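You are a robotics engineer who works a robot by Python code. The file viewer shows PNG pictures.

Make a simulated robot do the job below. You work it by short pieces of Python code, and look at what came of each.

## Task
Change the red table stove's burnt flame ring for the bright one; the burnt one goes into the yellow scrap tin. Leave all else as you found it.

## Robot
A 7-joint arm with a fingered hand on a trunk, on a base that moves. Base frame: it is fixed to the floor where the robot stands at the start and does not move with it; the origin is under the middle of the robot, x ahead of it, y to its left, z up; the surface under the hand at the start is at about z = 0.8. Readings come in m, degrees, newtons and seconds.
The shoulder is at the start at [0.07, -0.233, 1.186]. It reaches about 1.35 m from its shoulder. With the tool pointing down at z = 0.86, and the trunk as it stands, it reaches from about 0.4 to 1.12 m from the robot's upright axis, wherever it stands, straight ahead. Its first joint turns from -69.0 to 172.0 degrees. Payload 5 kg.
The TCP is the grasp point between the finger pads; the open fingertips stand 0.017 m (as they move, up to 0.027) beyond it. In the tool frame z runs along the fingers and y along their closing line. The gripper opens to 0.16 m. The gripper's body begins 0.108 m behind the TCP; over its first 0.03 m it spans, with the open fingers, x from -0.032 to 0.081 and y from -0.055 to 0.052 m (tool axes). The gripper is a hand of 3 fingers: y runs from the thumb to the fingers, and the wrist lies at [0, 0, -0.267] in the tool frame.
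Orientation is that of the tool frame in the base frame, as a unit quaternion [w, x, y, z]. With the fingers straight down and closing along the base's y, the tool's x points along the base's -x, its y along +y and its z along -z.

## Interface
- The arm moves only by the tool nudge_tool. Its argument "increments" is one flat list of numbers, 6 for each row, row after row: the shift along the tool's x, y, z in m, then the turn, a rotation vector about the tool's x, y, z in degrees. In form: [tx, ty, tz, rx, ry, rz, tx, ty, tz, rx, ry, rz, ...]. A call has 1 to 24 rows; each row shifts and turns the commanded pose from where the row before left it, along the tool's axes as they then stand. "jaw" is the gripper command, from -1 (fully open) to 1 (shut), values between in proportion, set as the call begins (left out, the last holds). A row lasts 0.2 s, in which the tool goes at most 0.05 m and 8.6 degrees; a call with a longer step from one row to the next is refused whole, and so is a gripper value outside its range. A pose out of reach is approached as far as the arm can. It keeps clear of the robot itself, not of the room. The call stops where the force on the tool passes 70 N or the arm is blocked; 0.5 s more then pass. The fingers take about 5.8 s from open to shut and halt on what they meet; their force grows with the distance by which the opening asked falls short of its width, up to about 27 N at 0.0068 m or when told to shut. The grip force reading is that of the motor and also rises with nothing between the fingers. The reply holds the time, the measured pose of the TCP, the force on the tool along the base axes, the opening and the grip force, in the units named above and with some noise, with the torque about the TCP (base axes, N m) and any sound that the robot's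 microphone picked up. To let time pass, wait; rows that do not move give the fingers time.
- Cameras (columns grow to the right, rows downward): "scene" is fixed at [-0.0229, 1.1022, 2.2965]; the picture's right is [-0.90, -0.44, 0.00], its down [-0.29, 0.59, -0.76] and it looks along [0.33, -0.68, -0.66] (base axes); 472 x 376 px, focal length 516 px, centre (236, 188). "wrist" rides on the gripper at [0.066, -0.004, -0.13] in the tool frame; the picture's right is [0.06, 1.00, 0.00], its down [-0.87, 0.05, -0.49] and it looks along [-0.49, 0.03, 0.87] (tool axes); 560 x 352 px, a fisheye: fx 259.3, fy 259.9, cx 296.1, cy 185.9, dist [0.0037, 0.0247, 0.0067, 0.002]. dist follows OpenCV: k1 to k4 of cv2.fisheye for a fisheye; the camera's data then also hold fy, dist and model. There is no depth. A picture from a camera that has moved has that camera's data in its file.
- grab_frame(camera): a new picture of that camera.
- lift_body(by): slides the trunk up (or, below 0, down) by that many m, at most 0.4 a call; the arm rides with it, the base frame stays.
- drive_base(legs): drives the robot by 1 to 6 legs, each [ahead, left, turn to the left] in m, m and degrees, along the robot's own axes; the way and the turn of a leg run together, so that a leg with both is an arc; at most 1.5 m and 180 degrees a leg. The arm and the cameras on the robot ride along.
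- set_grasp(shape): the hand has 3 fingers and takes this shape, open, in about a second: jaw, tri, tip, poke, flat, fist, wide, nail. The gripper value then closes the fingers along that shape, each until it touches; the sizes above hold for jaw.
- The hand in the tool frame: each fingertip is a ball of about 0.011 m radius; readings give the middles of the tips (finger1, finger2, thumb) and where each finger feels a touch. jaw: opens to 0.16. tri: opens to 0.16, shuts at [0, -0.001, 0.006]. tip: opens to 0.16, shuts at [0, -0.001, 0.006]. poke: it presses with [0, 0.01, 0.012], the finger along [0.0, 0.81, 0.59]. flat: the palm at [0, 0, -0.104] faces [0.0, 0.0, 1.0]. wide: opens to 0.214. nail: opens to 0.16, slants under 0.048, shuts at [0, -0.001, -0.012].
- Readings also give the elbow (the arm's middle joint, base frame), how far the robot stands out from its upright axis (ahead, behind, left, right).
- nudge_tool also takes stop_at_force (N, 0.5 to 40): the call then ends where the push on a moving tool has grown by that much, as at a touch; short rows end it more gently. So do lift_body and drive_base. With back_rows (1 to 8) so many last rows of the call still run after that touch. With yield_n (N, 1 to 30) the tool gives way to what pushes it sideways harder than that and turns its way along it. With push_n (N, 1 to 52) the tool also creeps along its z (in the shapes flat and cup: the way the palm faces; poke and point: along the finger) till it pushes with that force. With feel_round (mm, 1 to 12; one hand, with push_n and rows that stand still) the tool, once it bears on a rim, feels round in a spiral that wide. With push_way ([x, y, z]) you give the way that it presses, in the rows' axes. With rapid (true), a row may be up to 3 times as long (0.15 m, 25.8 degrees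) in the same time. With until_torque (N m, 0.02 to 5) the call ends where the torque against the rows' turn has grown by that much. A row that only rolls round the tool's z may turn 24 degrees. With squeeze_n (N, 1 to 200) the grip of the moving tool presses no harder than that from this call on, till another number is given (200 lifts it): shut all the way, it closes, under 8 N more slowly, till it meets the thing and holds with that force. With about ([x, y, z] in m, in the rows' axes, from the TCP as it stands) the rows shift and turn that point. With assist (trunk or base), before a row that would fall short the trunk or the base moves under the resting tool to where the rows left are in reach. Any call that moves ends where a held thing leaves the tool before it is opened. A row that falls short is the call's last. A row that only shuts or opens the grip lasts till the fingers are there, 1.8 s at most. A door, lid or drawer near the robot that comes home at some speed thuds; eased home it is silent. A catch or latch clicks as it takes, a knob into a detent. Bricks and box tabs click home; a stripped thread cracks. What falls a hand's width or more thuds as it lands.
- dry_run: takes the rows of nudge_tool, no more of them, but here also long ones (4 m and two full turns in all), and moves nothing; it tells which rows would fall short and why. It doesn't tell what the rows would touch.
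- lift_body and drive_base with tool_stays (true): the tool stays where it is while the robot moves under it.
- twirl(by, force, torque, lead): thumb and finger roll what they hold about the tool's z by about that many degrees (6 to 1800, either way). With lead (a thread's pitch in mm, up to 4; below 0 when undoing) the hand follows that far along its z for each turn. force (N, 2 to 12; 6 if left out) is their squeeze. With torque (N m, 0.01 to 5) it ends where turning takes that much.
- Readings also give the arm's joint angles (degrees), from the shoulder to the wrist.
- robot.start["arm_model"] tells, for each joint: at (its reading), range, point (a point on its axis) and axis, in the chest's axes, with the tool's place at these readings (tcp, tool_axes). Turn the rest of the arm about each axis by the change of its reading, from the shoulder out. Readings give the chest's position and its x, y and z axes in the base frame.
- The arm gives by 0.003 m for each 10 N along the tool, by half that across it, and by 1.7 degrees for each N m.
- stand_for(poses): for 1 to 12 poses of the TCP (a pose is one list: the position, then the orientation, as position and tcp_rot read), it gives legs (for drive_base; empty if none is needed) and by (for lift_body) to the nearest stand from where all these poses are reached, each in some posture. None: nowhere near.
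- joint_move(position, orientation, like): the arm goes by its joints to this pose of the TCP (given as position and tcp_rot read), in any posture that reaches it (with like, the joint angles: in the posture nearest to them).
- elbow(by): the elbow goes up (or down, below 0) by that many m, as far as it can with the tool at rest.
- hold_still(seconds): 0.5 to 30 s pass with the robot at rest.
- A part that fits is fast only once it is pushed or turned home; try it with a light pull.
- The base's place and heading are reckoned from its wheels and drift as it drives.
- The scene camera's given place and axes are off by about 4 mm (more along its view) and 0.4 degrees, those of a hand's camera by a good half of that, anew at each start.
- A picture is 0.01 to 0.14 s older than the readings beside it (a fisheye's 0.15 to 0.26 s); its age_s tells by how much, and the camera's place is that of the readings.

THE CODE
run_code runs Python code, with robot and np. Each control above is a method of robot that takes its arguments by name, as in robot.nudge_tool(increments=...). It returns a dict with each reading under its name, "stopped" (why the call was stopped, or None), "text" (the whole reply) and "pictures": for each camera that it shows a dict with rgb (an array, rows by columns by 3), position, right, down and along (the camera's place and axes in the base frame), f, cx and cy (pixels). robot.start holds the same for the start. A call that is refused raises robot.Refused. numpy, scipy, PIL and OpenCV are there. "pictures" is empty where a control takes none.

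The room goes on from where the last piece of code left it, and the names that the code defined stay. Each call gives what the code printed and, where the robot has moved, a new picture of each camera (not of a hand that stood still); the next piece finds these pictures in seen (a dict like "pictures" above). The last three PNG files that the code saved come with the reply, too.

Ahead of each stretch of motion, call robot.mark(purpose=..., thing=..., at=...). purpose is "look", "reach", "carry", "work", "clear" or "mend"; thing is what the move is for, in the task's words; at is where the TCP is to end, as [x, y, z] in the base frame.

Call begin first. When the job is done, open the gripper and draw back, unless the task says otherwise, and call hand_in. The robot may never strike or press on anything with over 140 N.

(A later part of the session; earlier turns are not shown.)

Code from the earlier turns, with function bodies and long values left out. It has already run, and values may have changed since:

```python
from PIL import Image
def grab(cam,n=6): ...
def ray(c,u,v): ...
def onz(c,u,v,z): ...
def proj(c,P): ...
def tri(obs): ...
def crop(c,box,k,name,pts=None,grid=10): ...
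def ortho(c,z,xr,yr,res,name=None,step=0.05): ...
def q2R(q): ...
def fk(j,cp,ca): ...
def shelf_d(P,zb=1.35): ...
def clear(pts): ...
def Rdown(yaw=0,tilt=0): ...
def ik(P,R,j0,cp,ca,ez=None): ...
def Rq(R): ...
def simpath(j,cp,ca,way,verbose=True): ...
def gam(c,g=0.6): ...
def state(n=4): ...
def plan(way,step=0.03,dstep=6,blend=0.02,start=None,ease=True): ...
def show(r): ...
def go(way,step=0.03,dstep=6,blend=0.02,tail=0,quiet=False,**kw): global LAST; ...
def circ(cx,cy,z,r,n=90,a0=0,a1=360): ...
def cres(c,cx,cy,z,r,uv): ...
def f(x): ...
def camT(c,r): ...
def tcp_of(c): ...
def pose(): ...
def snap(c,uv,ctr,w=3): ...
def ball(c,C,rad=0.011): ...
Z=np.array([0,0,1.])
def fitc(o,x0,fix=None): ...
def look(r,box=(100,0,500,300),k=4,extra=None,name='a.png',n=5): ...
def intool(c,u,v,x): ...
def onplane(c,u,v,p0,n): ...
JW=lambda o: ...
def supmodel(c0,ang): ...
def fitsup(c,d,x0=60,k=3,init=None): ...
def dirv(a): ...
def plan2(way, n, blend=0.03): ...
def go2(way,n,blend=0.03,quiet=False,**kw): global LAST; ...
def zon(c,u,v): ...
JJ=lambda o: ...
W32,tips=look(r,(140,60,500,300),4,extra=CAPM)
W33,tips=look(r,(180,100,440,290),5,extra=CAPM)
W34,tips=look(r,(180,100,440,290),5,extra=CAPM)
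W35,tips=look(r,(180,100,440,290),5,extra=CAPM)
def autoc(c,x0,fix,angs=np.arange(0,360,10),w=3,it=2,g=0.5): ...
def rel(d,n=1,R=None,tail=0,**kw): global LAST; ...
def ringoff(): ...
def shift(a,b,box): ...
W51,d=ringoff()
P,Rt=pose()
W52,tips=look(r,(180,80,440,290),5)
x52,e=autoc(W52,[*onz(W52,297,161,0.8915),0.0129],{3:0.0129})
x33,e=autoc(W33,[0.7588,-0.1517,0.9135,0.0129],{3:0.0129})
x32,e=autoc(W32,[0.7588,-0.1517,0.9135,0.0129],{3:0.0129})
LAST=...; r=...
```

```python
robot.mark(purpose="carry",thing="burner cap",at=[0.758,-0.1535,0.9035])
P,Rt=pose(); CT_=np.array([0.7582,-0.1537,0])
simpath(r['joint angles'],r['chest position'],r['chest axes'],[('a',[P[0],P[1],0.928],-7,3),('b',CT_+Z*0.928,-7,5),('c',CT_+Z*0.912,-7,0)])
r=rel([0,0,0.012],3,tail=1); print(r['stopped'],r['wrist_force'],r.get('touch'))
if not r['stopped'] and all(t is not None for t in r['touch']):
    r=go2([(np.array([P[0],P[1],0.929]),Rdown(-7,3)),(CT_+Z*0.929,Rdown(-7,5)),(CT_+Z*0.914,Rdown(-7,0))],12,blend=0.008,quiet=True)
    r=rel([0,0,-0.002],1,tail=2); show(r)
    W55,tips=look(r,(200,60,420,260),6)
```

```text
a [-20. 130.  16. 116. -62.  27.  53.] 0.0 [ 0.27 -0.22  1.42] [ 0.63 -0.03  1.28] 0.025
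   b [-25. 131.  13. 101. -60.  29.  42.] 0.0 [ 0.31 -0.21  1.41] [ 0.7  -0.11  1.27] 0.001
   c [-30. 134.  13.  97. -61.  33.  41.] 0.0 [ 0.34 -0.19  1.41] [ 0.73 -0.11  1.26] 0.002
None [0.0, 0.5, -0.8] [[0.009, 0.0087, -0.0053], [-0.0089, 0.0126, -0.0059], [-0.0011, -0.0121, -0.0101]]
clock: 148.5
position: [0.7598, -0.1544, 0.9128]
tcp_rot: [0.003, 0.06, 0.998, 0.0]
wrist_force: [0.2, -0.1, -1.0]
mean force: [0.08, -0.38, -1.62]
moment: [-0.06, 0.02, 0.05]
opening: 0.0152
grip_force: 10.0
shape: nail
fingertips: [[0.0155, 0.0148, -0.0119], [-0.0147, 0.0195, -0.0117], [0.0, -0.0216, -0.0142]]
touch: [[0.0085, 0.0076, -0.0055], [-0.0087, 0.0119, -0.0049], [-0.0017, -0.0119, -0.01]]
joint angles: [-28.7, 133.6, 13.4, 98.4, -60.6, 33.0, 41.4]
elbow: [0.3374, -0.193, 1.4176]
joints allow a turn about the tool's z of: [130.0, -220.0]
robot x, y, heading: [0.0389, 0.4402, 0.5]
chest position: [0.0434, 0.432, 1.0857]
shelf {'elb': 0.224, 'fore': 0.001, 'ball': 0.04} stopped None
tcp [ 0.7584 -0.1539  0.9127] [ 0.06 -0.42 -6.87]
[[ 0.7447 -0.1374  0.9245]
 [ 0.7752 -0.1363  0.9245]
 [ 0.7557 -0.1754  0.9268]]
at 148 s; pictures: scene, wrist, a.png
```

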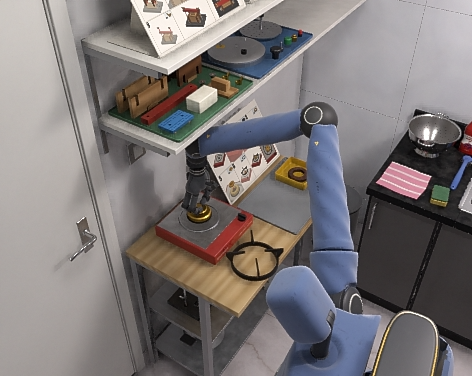

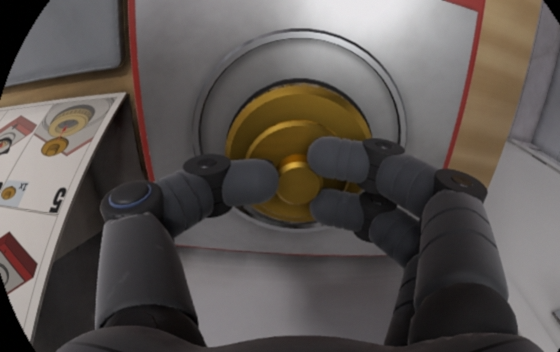

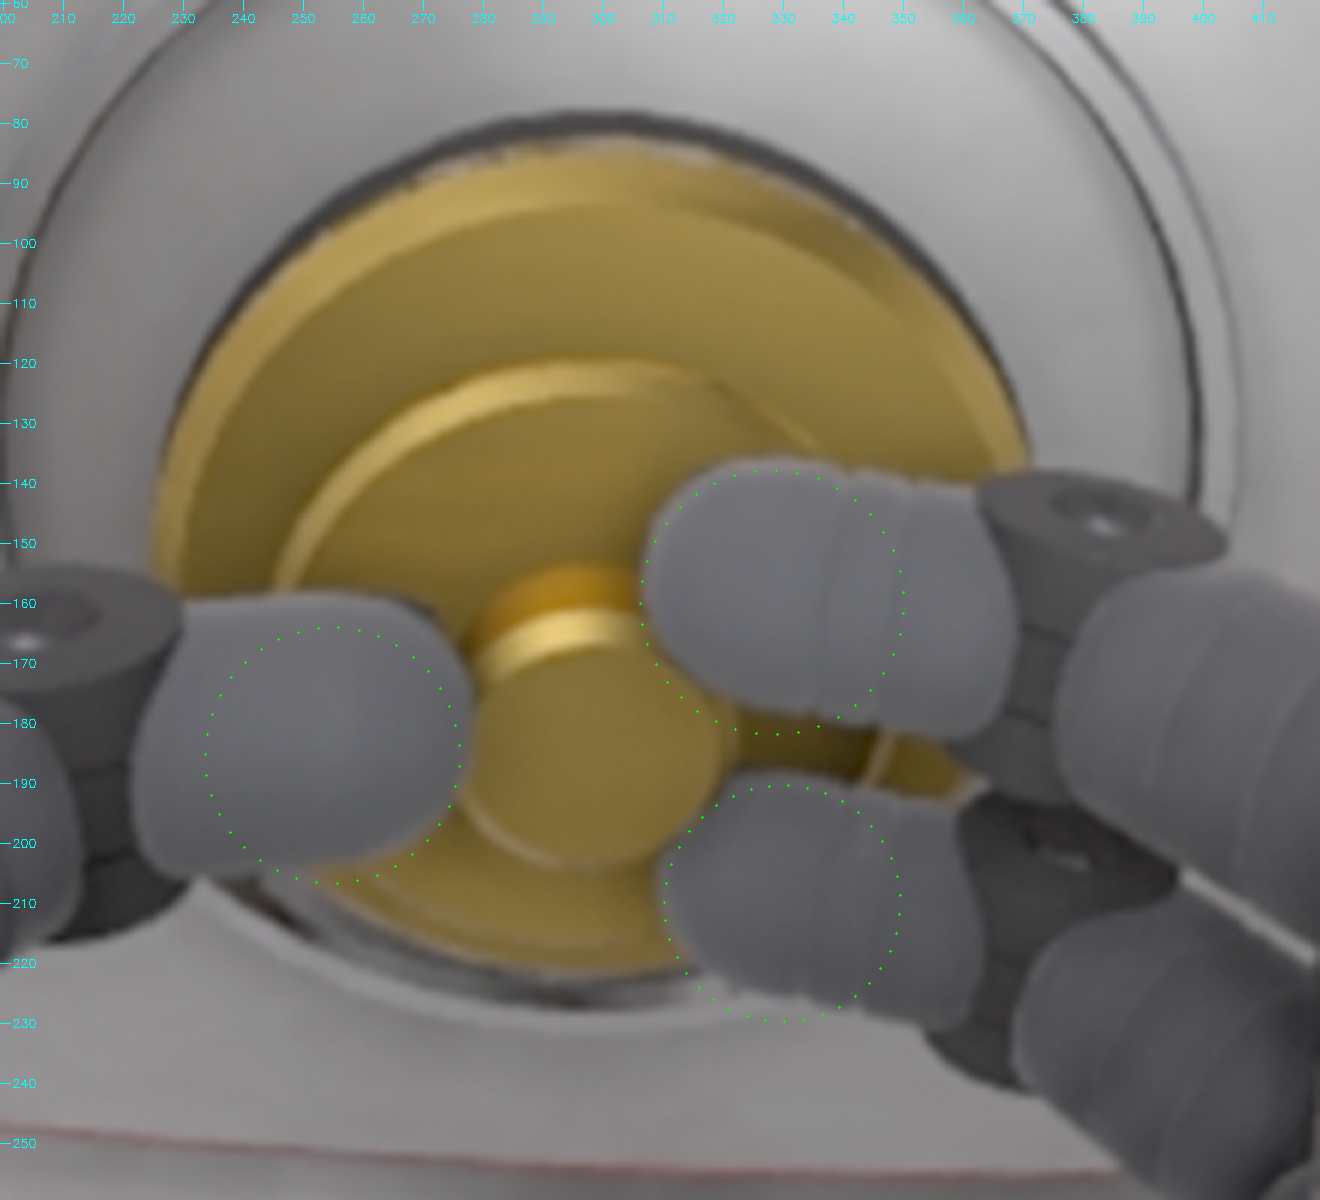

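```python
def capoff(W,dz=0):
    P,Rt=tcp_of(W)
    near=np.arange(115,240,6)
    b,e1=autoc(W,[0.7585,-0.152,0.8744,0.0495],{2:0.8744,3:0.0495},angs=near,w=3,g=0.7)
    zc=P[2]-0.0032+dz; zk=P[2]+0.0095+dz
    c0=onz(W,297,168.5,zc)
    c,e2=autoc(W,[c0[0],c0[1],zc,0.031],{2:zc,3:0.031},angs=np.r_[np.arange(140,255,6),np.arange(-40,10,6),65,70],w=2,g=0.7)
    k0=onz(W,298,182.5,zk)
    k,e3=autoc(W,[k0[0],k0[1],zk,0.0129],{2:zk,3:0.0129},angs=np.r_[np.arange(160,220,8),np.arange(-50,10,8)],w=1.5,g=0.7)
    print('base',b[:2],e1,'disc-base',(c-b)[:2],e2,'knob-base',(k-b)[:2],e3); return np.concatenate([circ(*b,60),circ(*c,50),circ(*k,30)])
for W in [W33,W34,W35]: pp=capoff(W)
crop(gam(W35),(200,60,420,260),6,'b.png',pts=pp)
pp=capoff(W55); crop(gam(W55),(200,60,420,260),6,'a.png',pts=pp)
```

```text
base [ 0.7582 -0.1523] 0.34 disc-base [0.0005 0.0001] 0.09 knob-base [0.0004 0.    ] 0.23
base [ 0.7584 -0.1512] 0.26 disc-base [0.0007 0.    ] 0.12 knob-base [ 0.0006 -0.0003] 0.38
base [ 0.7576 -0.1527] 0.29 disc-base [ 0.0003 -0.0013] 0.18 knob-base [ 0.     -0.0011] 0.19
base [ 0.7587 -0.1513] 0.34 disc-base [-0.0008 -0.0021] 0.21 knob-base [ 0.0001 -0.0024] 0.26
at 148 s; pictures: b.png, a.png
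```

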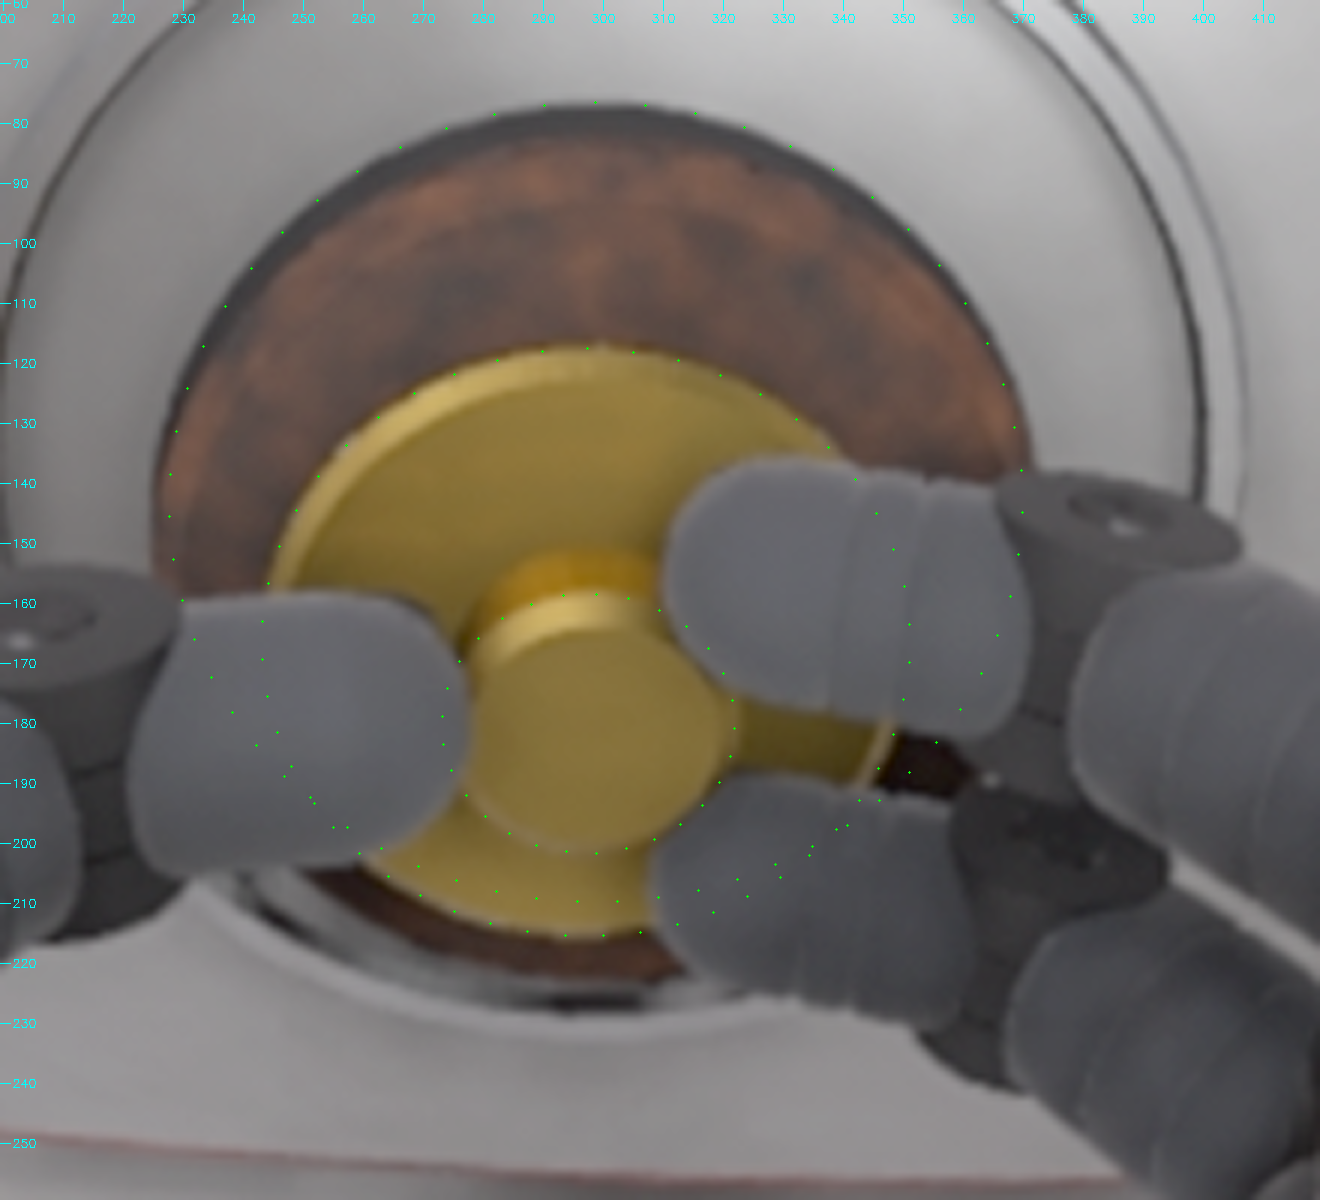

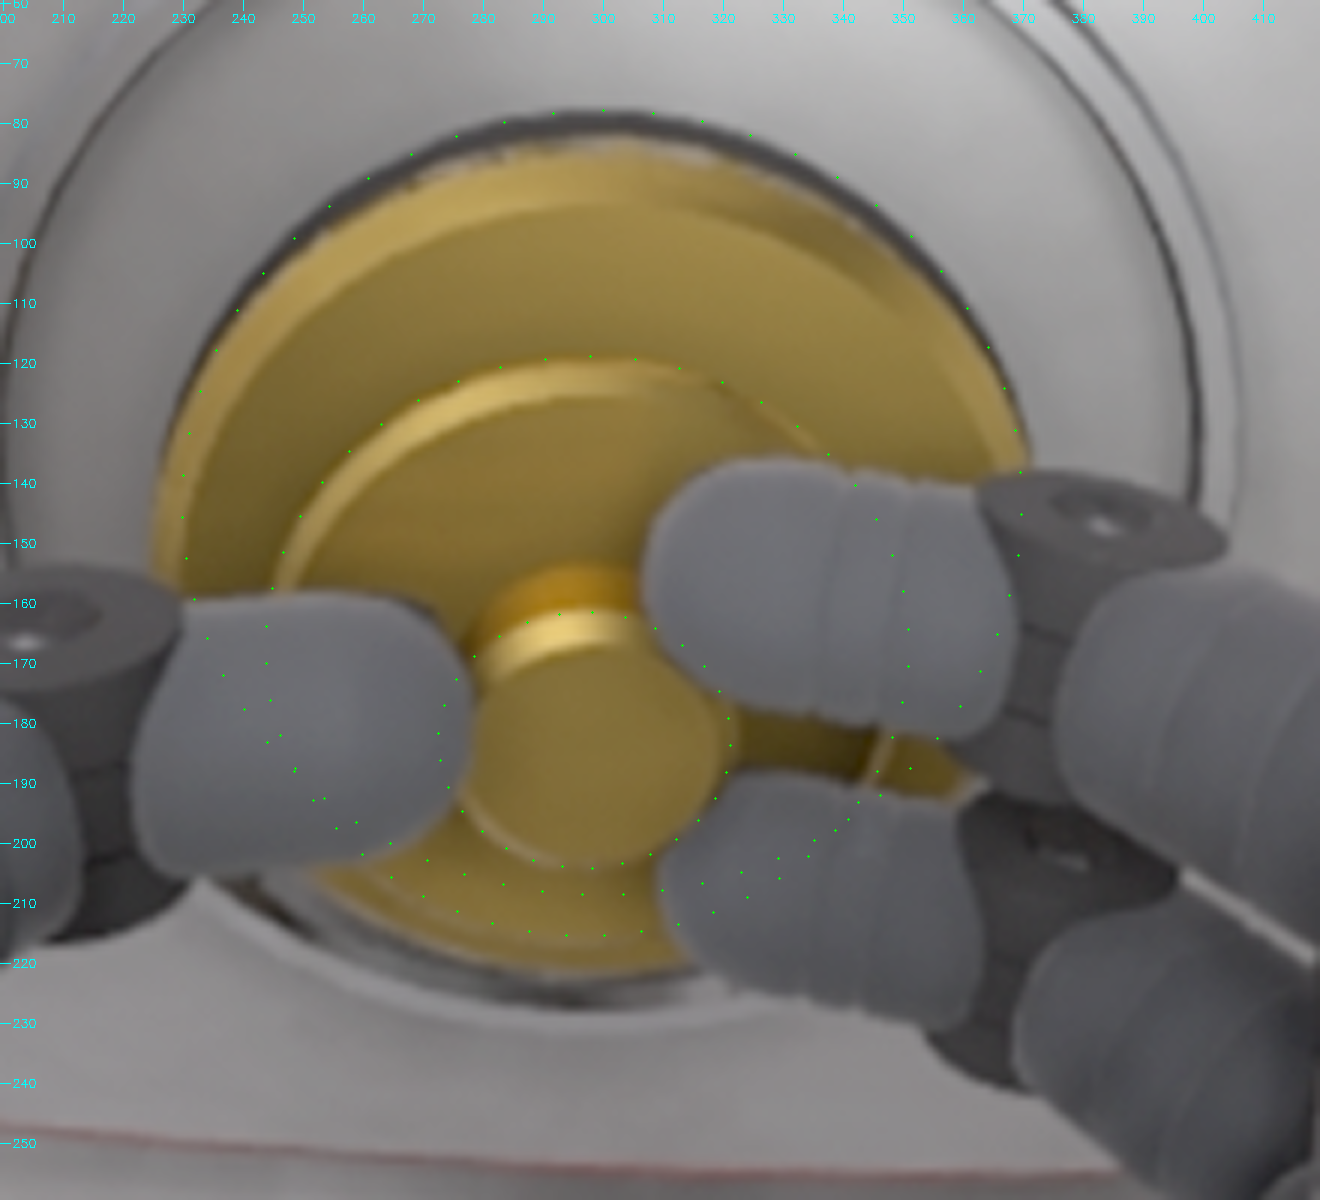

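```python
print(pose())
W=grab('wrist',4)
print(capoff(W))
```

```text
(array([ 0.7584, -0.1539,  0.9127]), Rotation.from_matrix(array([[-0.9928,  0.1196,  0.0073],
                            [ 0.1197,  0.9928,  0.0005],
                            [-0.0072,  0.0014, -1.    ]])))
base [ 0.7587 -0.1513] 0.33 disc-base [-0.0008 -0.0021] 0.2 knob-base [ 0.0001 -0.0025] 0.29
[[ 0.8082 -0.1513  0.8744]
 [ 0.8079 -0.146   0.8744]
 [ 0.8071 -0.1408  0.8744]
 [ 0.8057 -0.1358  0.8744]
 [ 0.8038 -0.1309  0.8744]
 [ 0.8013 -0.1262  0.8744]
 [ 0.7984 -0.1218  0.8744]
 [ 0.7951 -0.1177  0.8744]
 [ 0.7913 -0.1141  0.8744]
 [ 0.7871 -0.1108  0.8744]
 [ 0.7827 -0.108   0.8744]
 [ 0.7779 -0.1057  0.8744]
 [ 0.773  -0.1039  0.8744]
 [ 0.7679 -0.1027  0.8744]
 [ 0.7626 -0.102   0.8744]
 [ 0.7574 -0.1018  0.8744]
 [ 0.7521 -0.1022  0.8744]
 [ 0.7469 -0.1032  0.8744]
 [ 0.7419 -0.1047  0.8744]
 [ 0.737  -0.1068  0.8744]
 [ 0.7324 -0.1093  0.8744]
 [ 0.7281 -0.1124  0.8744]
 [ 0.7241 -0.1158  0.8744]
 [ 0.7206 -0.1197  0.8744]
 [ 0.7174 -0.1239  0.8744]
 [ 0.7148 -0.1285  0.8744]
 [ 0.7126 -0.1333  0.8744]
 [ 0.7109 -0.1383  0.8744]
 [ 0.7098 -0.1434  0.8744]
 [ 0.7092 -0.1487  0.8744]
 [ 0.7092 -0.1539  0.8744]
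 [ 0.7098 -0.1592  0.8744]
 [ 0.7109 -0.1643  0.8744]
 [ 0.7126 -0.1693  0.8744]
 [ 0.7148 -0.1741  0.8744]
 [ 0.7174 -0.1787  0.8744]
 [ 0.7206 -0.1829  0.8744]
 [ 0.7241 -0.1868  0.8744]
 [ 0.7281 -0.1902  0.8744]
 [ 0.7324 -0.1933  0.8744]
 [ 0.737  -0.1958  0.8744]
 [ 0.7419 -0.1979  0.8744]
 [ 0.7469 -0.1994  0.8744]
 [ 0.7521 -0.2004  0.8744]
 [ 0.7574 -0.2008  0.8744]
 [ 0.7626 -0.2007  0.8744]
 [ 0.7679 -0.2     0.8744]
 [ 0.773  -0.1987  0.8744]
 [ 0.7779 -0.1969  0.8744]
 [ 0.7827 -0.1946  0.8744]
 [ 0.7871 -0.1918  0.8744]
 [ 0.7913 -0.1886  0.8744]
 [ 0.7951 -0.1849  0.8744]
 [ 0.7984 -0.1808  0.8744]
 [ 0.8013 -0.1764  0.8744]
 [ 0.8038 -0.1718  0.8744]
 [ 0.8057 -0.1669  0.8744]
 [ 0.8071 -0.1618  0.8744]
 [ 0.8079 -0.1566  0.8744]
 [ 0.8082 -0.1513  0.8744]
 [ 0.7888 -0.1534  0.9095]
 [ 0.7886 -0.1494  0.9095]
 [ 0.7878 -0.1455  0.9095]
 [ 0.7866 -0.1418  0.9095]
 [ 0.7848 -0.1382  0.9095]
 [ 0.7827 -0.1349  0.9095]
 [ 0.7801 -0.1319  0.9095]
 [ 0.7772 -0.1292  0.9095]
 [ 0.7739 -0.1269  0.9095]
 [ 0.7704 -0.1251  0.9095]
 [ 0.7667 -0.1237  0.9095]
 [ 0.7628 -0.1228  0.9095]
 [ 0.7589 -0.1225  0.9095]
 [ 0.7549 -0.1226  0.9095]
 [ 0.751  -0.1232  0.9095]
 [ 0.7472 -0.1243  0.9095]
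 [ 0.7435 -0.126   0.9095]
 [ 0.7402 -0.128   0.9095]
 [ 0.7371 -0.1305  0.9095]
 [ 0.7343 -0.1333  0.9095]
 [ 0.7319 -0.1365  0.9095]
 [ 0.73   -0.14    0.9095]
 [ 0.7285 -0.1436  0.9095]
 [ 0.7275 -0.1475  0.9095]
 [ 0.727  -0.1514  0.9095]
 [ 0.727  -0.1554  0.9095]
 [ 0.7275 -0.1593  0.9095]
 [ 0.7285 -0.1632  0.9095]
 [ 0.73   -0.1668  0.9095]
 [ 0.7319 -0.1703  0.9095]
 [ 0.7343 -0.1735  0.9095]
 [ 0.7371 -0.1763  0.9095]
 [ 0.7402 -0.1788  0.9095]
 [ 0.7435 -0.1808  0.9095]
 [ 0.7472 -0.1825  0.9095]
 [ 0.751  -0.1836  0.9095]
 [ 0.7549 -0.1842  0.9095]
 [ 0.7589 -0.1843  0.9095]
 [ 0.7628 -0.184   0.9095]
 [ 0.7667 -0.1831  0.9095]
 [ 0.7704 -0.1817  0.9095]
 [ 0.7739 -0.1799  0.9095]
 [ 0.7772 -0.1776  0.9095]
 [ 0.7801 -0.1749  0.9095]
 [ 0.7827 -0.1719  0.9095]
 [ 0.7848 -0.1686  0.9095]
 [ 0.7866 -0.165   0.9095]
 [ 0.7878 -0.1613  0.9095]
 [ 0.7886 -0.1574  0.9095]
 [ 0.7888 -0.1534  0.9095]
 [ 0.7717 -0.1538  0.9222]
 [ 0.7714 -0.151   0.9222]
 [ 0.7705 -0.1483  0.9222]
 [ 0.7691 -0.1459  0.9222]
 [ 0.7671 -0.1439  0.9222]
 [ 0.7648 -0.1423  0.9222]
 [ 0.7622 -0.1413  0.9222]
 [ 0.7594 -0.1408  0.9222]
 [ 0.7566 -0.141   0.9222]
 [ 0.7539 -0.1417  0.9222]
 [ 0.7515 -0.143   0.9222]
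 [ 0.7493 -0.1449  0.9222]
 [ 0.7476 -0.1471  0.9222]
 [ 0.7465 -0.1496  0.9222]
 [ 0.7459 -0.1524  0.9222]
 [ 0.7459 -0.1552  0.9222]
 [ 0.7465 -0.1579  0.9222]
 [ 0.7476 -0.1604  0.9222]
 [ 0.7493 -0.1627  0.9222]
 [ 0.7515 -0.1645  0.9222]
 [ 0.7539 -0.1658  0.9222]
 [ 0.7566 -0.1665  0.9222]
 [ 0.7594 -0.1667  0.9222]
 [ 0.7622 -0.1662  0.9222]
 [ 0.7648 -0.1652  0.9222]
 [ 0.7671 -0.1636  0.9222]
 [ 0.7691 -0.1616  0.9222]
 [ 0.7705 -0.1592  0.9222]
 [ 0.7714 -0.1565  0.9222]
 [ 0.7717 -0.1538  0.9222]]
at 148 s; pictures: none, as the robot has not moved
```

```python
robot.mark(purpose="carry",thing="burner cap",at=[0.7596,-0.1518,0.9035])
Rc=q2R(LAST['tcp_rot'])
rows=[np.r_[Rc.inv().apply([0.0012,0.0021,-0.001]),0,0,0]]+[np.r_[Rc.inv().apply([0,0,-0.0015]),0,0,0]]*7
print(LAST['force'])
r=robot.nudge_tool(increments=[float(x) for x in np.array(rows).ravel()],stop_at_force=4); LAST=r
show(r)
W56=grab('wrist',5); print(tcp_of(W56)[0])
pp=capoff(W56)
crop(gam(W56),(190,70,410,260),5,'a.png',pts=pp)
```

```text
Traceback (most recent call last):
  File "code83", line 4, in <module>
    print(LAST['force'])
          ~~~~^^^^^^^^^
KeyError: 'force'
at 148 s; pictures: none, as the robot has not moved
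```

```python
print(LAST.keys())
r=robot.nudge_tool(increments=[float(x) for x in np.array(rows).ravel()],stop_at_force=4); LAST=r
show(r)
W56=grab('wrist',5); print(tcp_of(W56)[0])
pp=capoff(W56)
crop(gam(W56),(190,70,410,260),5,'a.png',pts=pp)
```

```text
dict_keys(['stopped', 'text', 'clock', 'position', 'tcp_rot', 'wrist_force', 'mean force', 'moment', 'opening', 'grip_force', 'shape', 'fingertips', 'touch', 'joint angles', 'elbow', "joints allow a turn about the tool's z of", 'trunk travel left (down, up)', 'robot x, y, heading', 'stands out', 'chest position', 'chest axes', 'pictures'])
clock: 150.2
position: [0.7587, -0.1523, 0.908]
tcp_rot: [0.003, 0.06, 0.998, 0.0]
wrist_force: [-1.9, 0.5, 0.3]
moment: [0.01, 0.04, -0.03]
opening: 0.0144
grip_force: 10.3
shape: nail
fingertips: [[0.0155, 0.0148, -0.0119], [-0.0147, 0.0195, -0.0117], [0.0007, -0.0212, -0.0124]]
touch: [[0.009, 0.008, -0.0048], [-0.0089, 0.0118, -0.005], [-0.0013, -0.0124, -0.0098]]
joint angles: [-29.2, 133.6, 13.6, 98.5, -60.3, 32.7, 41.7]
elbow: [0.3395, -0.1936, 1.4118]
joints allow a turn about the tool's z of: [130.0, -220.0]
robot x, y, heading: [0.0388, 0.4402, 0.5]
chest position: [0.0431, 0.4322, 1.0857]
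stopped in row 6: the force on the tool changed by as much as was asked; the commanded pose now lies on the row's line, as far along as the tool got
shelf {'elb': 0.222, 'fore': 0.003, 'ball': 0.044} stopped stopped in row 6: the force on the tool changed by as much as was asked; the commanded pose now lies on the row's line, as far along as the tool got
[ 0.759  -0.1524  0.909 ]
base [ 0.7583 -0.1517] 0.31 disc-base [-0.0001  0.0001] 0.36 knob-base [ 0.0007 -0.001 ] 0.26
at 150 s; pictures: scene, wrist, a.png
```

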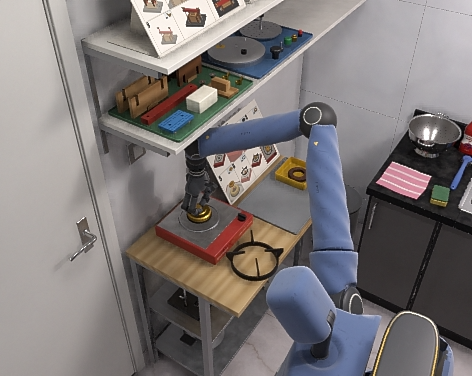

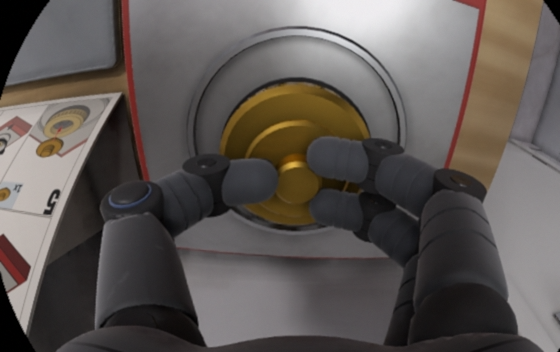

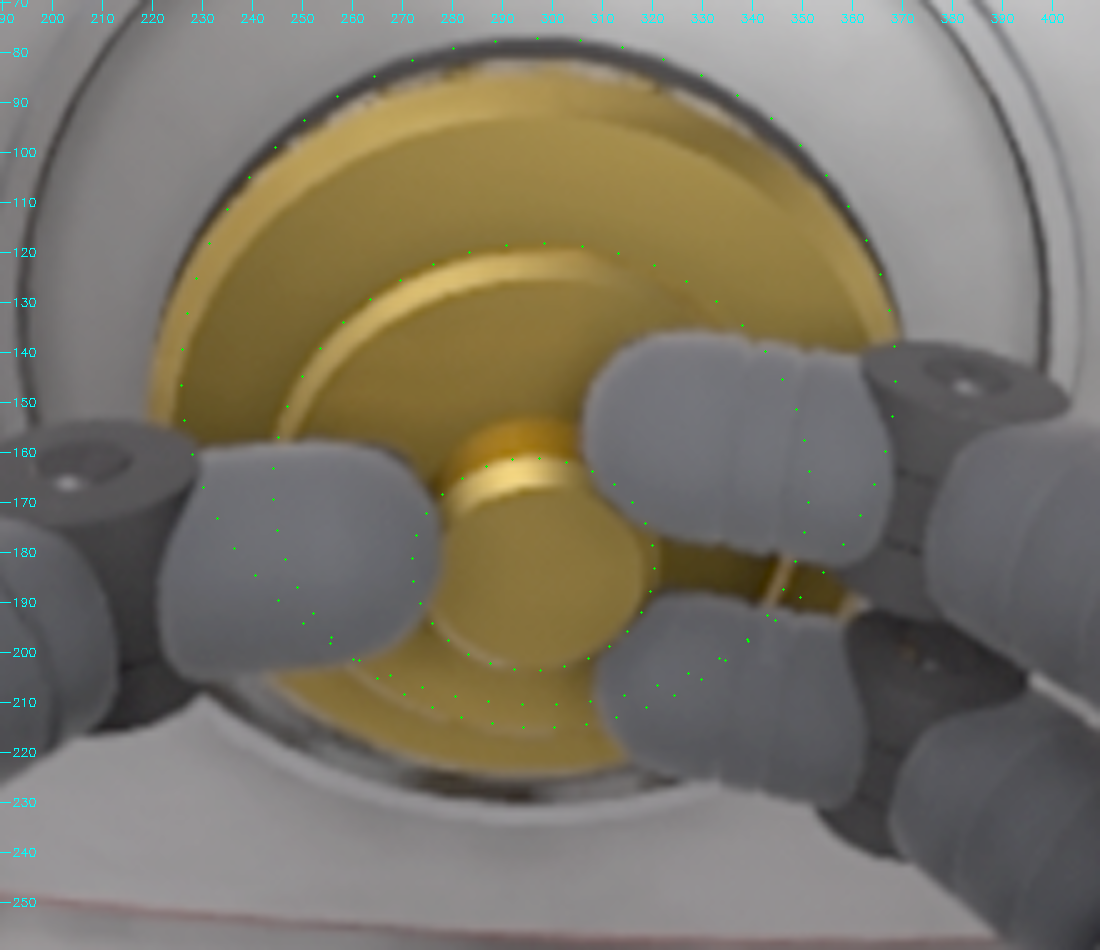

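```python
r=robot.hold_still(seconds=0.6); print(r['text'])
W57=grab('wrist',8); print(tcp_of(W57)[0])
pp=capoff(W57)
crop(gam(W57),(190,70,410,260),5,'a.png',pts=pp)
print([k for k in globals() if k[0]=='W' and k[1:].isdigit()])
```

```text
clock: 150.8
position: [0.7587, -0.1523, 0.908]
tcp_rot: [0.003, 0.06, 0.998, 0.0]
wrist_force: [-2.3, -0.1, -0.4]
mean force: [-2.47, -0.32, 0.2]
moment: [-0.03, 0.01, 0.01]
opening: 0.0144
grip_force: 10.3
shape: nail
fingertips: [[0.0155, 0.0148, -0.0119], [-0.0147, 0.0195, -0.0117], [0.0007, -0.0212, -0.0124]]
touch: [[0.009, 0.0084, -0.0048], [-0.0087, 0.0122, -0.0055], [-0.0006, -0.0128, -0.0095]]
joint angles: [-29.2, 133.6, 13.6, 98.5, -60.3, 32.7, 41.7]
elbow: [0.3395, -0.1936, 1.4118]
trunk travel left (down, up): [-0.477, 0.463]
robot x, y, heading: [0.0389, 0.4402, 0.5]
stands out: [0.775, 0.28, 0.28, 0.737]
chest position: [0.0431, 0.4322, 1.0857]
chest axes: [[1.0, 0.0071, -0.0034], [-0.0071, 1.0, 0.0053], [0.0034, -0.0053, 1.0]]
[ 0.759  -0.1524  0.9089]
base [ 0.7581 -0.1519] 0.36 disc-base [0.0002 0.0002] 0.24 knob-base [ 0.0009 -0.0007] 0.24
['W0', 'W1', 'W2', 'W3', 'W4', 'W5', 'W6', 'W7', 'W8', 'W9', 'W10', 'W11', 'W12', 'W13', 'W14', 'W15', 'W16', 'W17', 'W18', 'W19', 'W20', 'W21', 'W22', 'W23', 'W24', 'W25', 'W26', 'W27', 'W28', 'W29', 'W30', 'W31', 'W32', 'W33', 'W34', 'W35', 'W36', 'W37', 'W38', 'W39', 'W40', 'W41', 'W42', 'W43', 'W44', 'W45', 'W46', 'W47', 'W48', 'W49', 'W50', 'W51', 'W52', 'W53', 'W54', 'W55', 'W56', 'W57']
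at 151 s; pictures: scene, wrist, a.png
```

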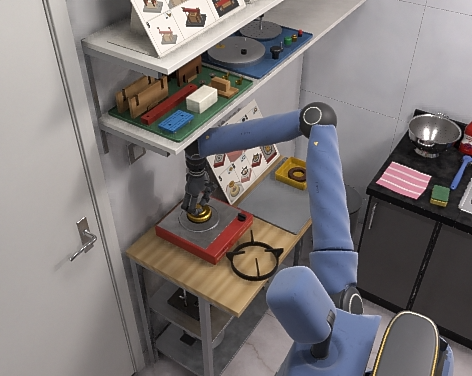

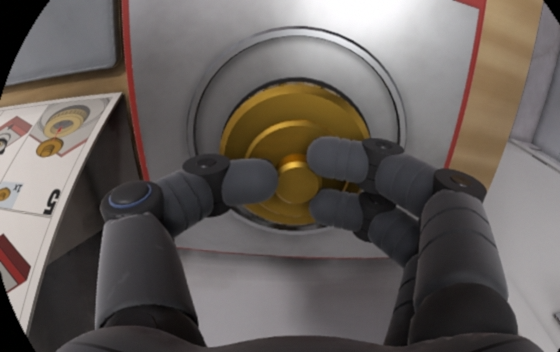

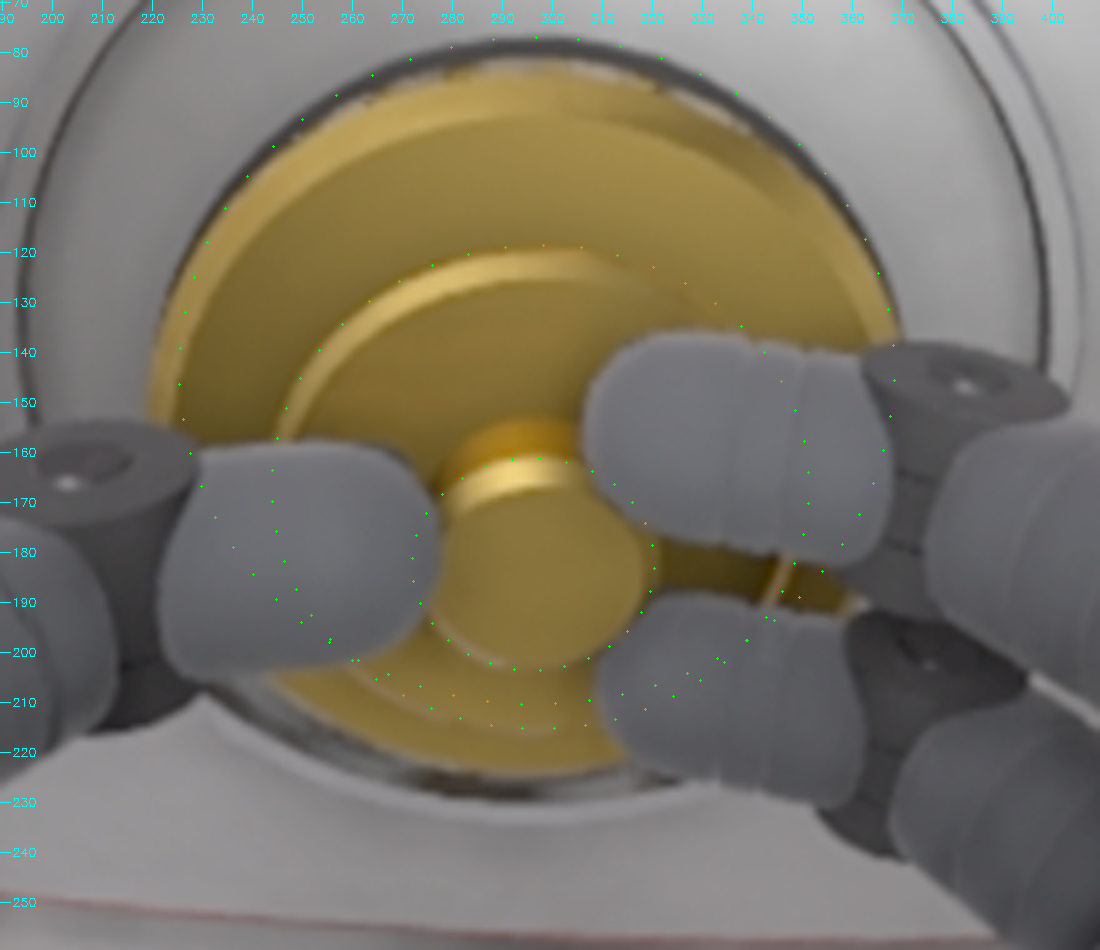

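```python
ims=[]
for n in (50,51,52,53,54,55):
    W=globals()['W%d'%n]; print(n,tcp_of(W)[0]); ims.append(gam(W)['rgb'])
Image.fromarray(np.vstack([np.hstack(ims[:2]),np.hstack(ims[2:4]),np.hstack(ims[4:])])).save('a.png')
```

```text
50 [ 0.758  -0.1534  0.9146]
51 [ 0.7574 -0.154   0.9018]
52 [ 0.6784 -0.0604  0.9024]
53 [ 0.6793 -0.0621  0.8797]
54 [ 0.6785 -0.0617  0.8807]
55 [ 0.7584 -0.1539  0.9127]
at 151 s; pictures: a.png
```

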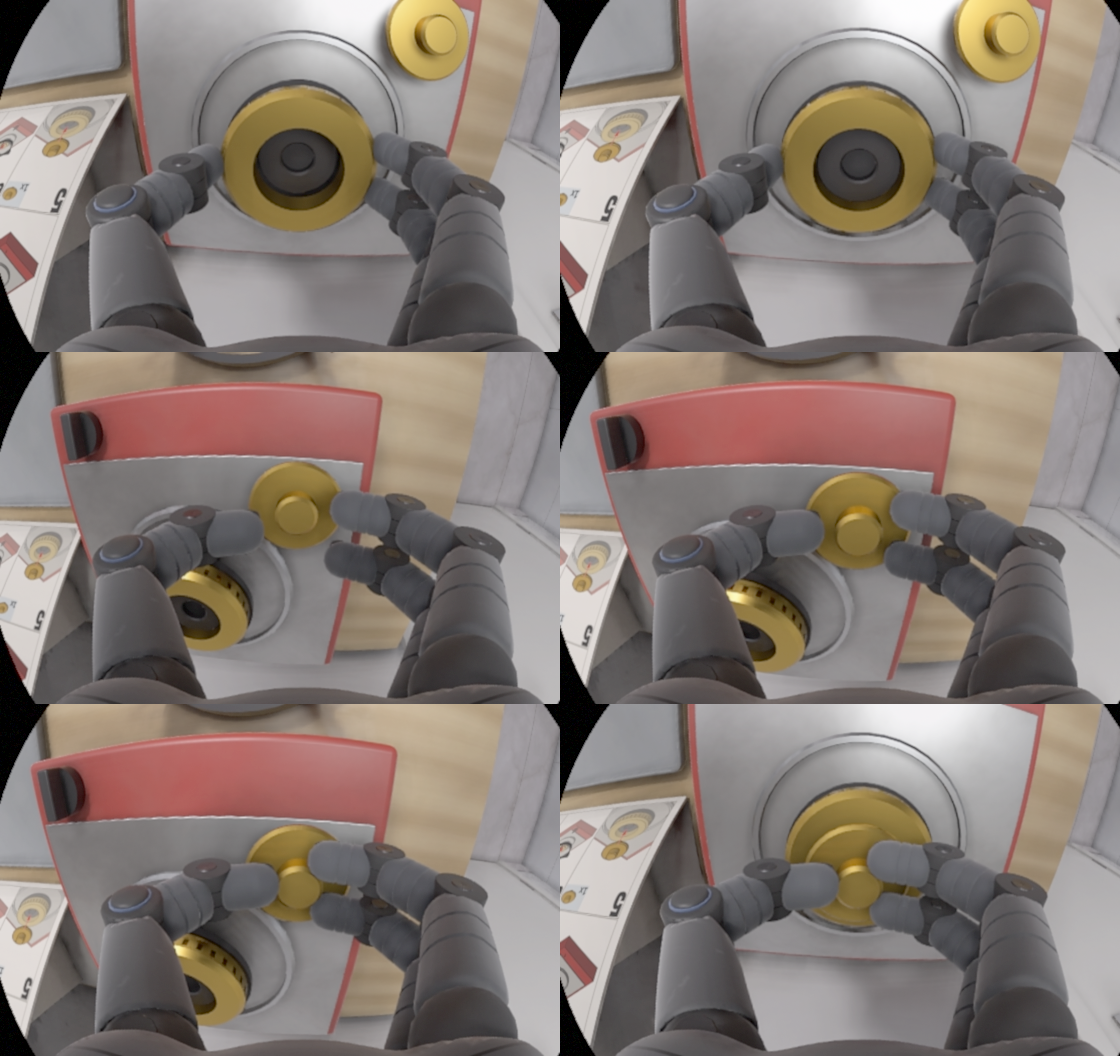

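```python
near=np.arange(115,240,6)
b,e=autoc(W51,[0.7585,-0.152,0.8744,0.0495],{2:0.8744,3:0.0495},angs=near,w=3,g=0.7); print('base',b,e)
for z in (0.885,0.887,0.889):
    c0=onz(W51,296.5,163,z)
    h,e=autoc(W51,[c0[0],c0[1],z,0.011],{2:z},w=2,g=0.5); print(z,h,e,(h-b)[:2])
crop(gam(W51),(240,110,355,220),9,'a.png',pts=circ(*h,30))
crop(gam(W52),(150,205,260,305),9,'b.png')
crop(gam(W57),(0,80,140,240),6,'c.png')
```

```text
base [ 0.7577 -0.1521  0.8744  0.0495] 0.4
0.885 [ 0.7585 -0.1529  0.885   0.0112] 0.24 [ 0.0008 -0.0007]
0.887 [ 0.7576 -0.1528  0.887   0.011 ] 0.26 [-0.0001 -0.0007]
0.889 [ 0.7567 -0.1528  0.889   0.0109] 0.25 [-0.001  -0.0007]
at 151 s; pictures: a.png, b.png, c.png
```

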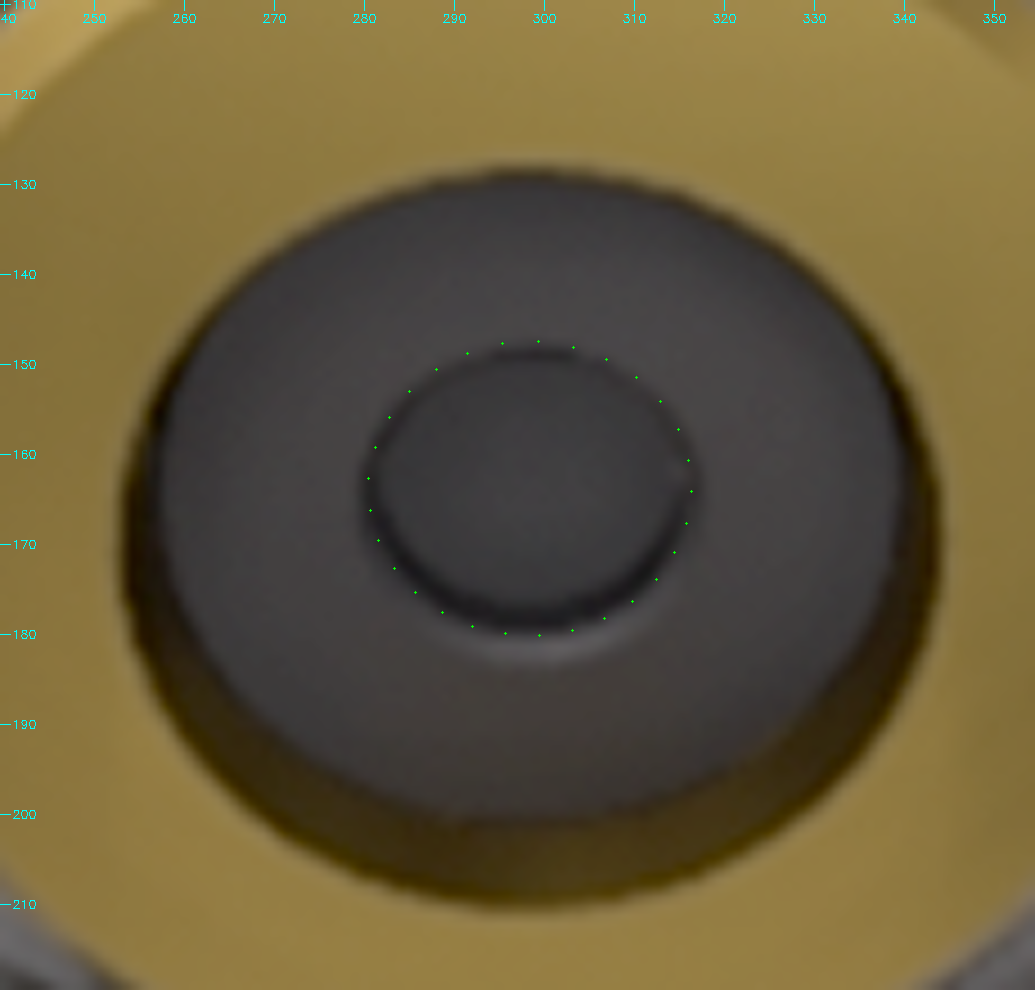

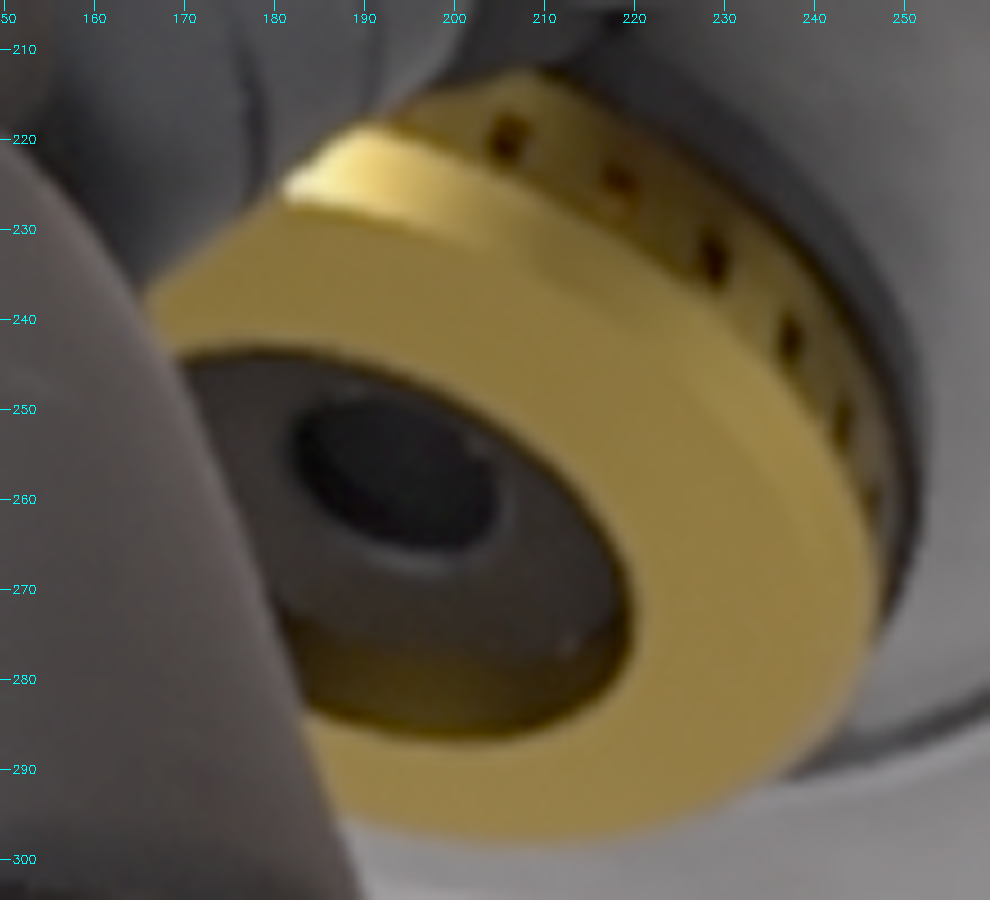

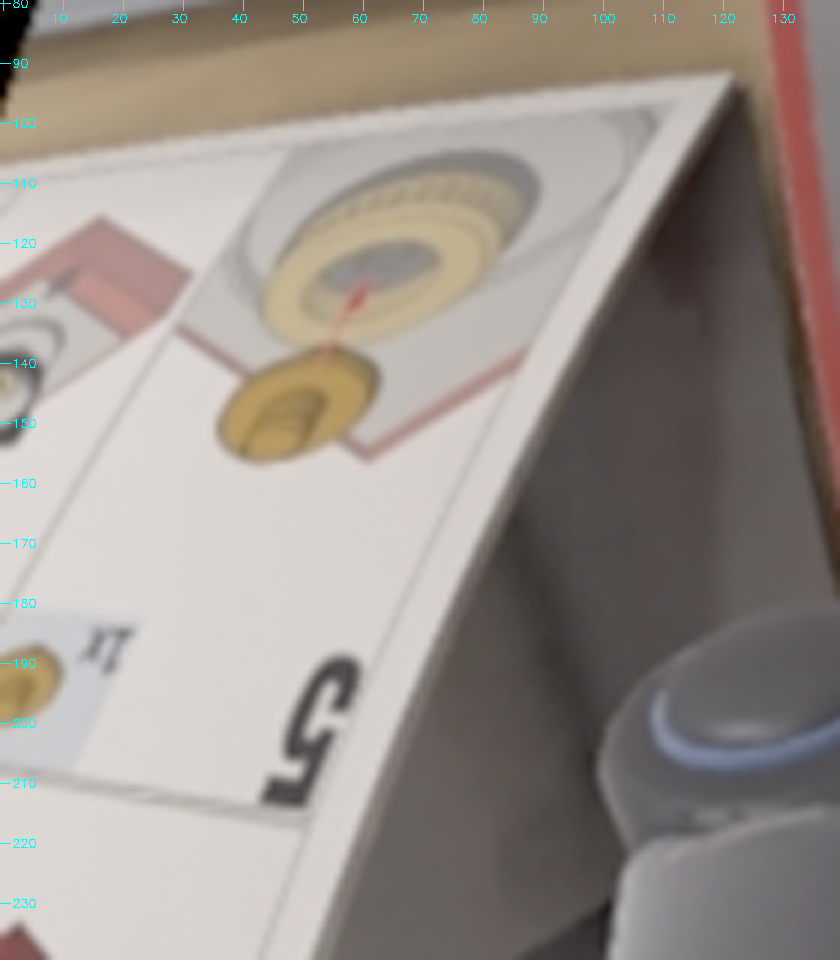

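```python
robot.mark(purpose="carry",thing="burner cap",at=[0.758,-0.1524,0.903])
Rc=q2R(LAST['tcp_rot'])
rows=[np.r_[Rc.inv().apply([-0.0008,-0.0001,-0.0006]),0,0,0]]+[np.r_[Rc.inv().apply([0,0,-0.0012]),0,0,0]]*6
r=robot.nudge_tool(increments=[float(x) for x in np.array(rows).ravel()],stop_at_force=5); LAST=r
show(r)
W58=grab('wrist',8); print(tcp_of(W58)[0])
pp=capoff(W58)
crop(gam(W58),(190,70,410,260),5,'a.png',pts=pp)
```

```text
clock: 152.6
position: [0.7588, -0.1527, 0.9043]
tcp_rot: [0.003, 0.06, 0.998, 0.002]
wrist_force: [-1.7, 0.3, 0.2]
moment: [0.0, -0.01, -0.01]
opening: 0.0144
grip_force: 9.8
shape: nail
fingertips: [[0.0155, 0.0148, -0.0119], [-0.0152, 0.018, -0.0116], [0.0007, -0.0212, -0.0124]]
touch: [[0.0088, 0.0075, -0.0048], [-0.0087, 0.0113, -0.004], [-0.001, -0.012, -0.0107]]
joint angles: [-29.3, 133.4, 13.6, 98.6, -60.1, 32.4, 41.8]
elbow: [0.3404, -0.1961, 1.414]
joints allow a turn about the tool's z of: [130.0, -220.0]
robot x, y, heading: [0.0389, 0.4402, 0.5]
chest position: [0.0431, 0.4322, 1.0857]
stopped in row 7: the force on the tool changed by as much as was asked; the commanded pose now lies on the row's line, as far along as the tool got
shelf {'elb': 0.222, 'fore': 0.005, 'ball': 0.047} stopped stopped in row 7: the force on the tool changed by as much as was asked; the commanded pose now lies on the row's line, as far along as the tool got
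[ 0.7586 -0.1518  0.9053]
base [ 0.7579 -0.1512] 0.36 disc-base [ 0.0001 -0.0003] 0.22 knob-base [ 0.0005 -0.001 ] 0.34
at 153 s; pictures: scene, wrist, a.png
```

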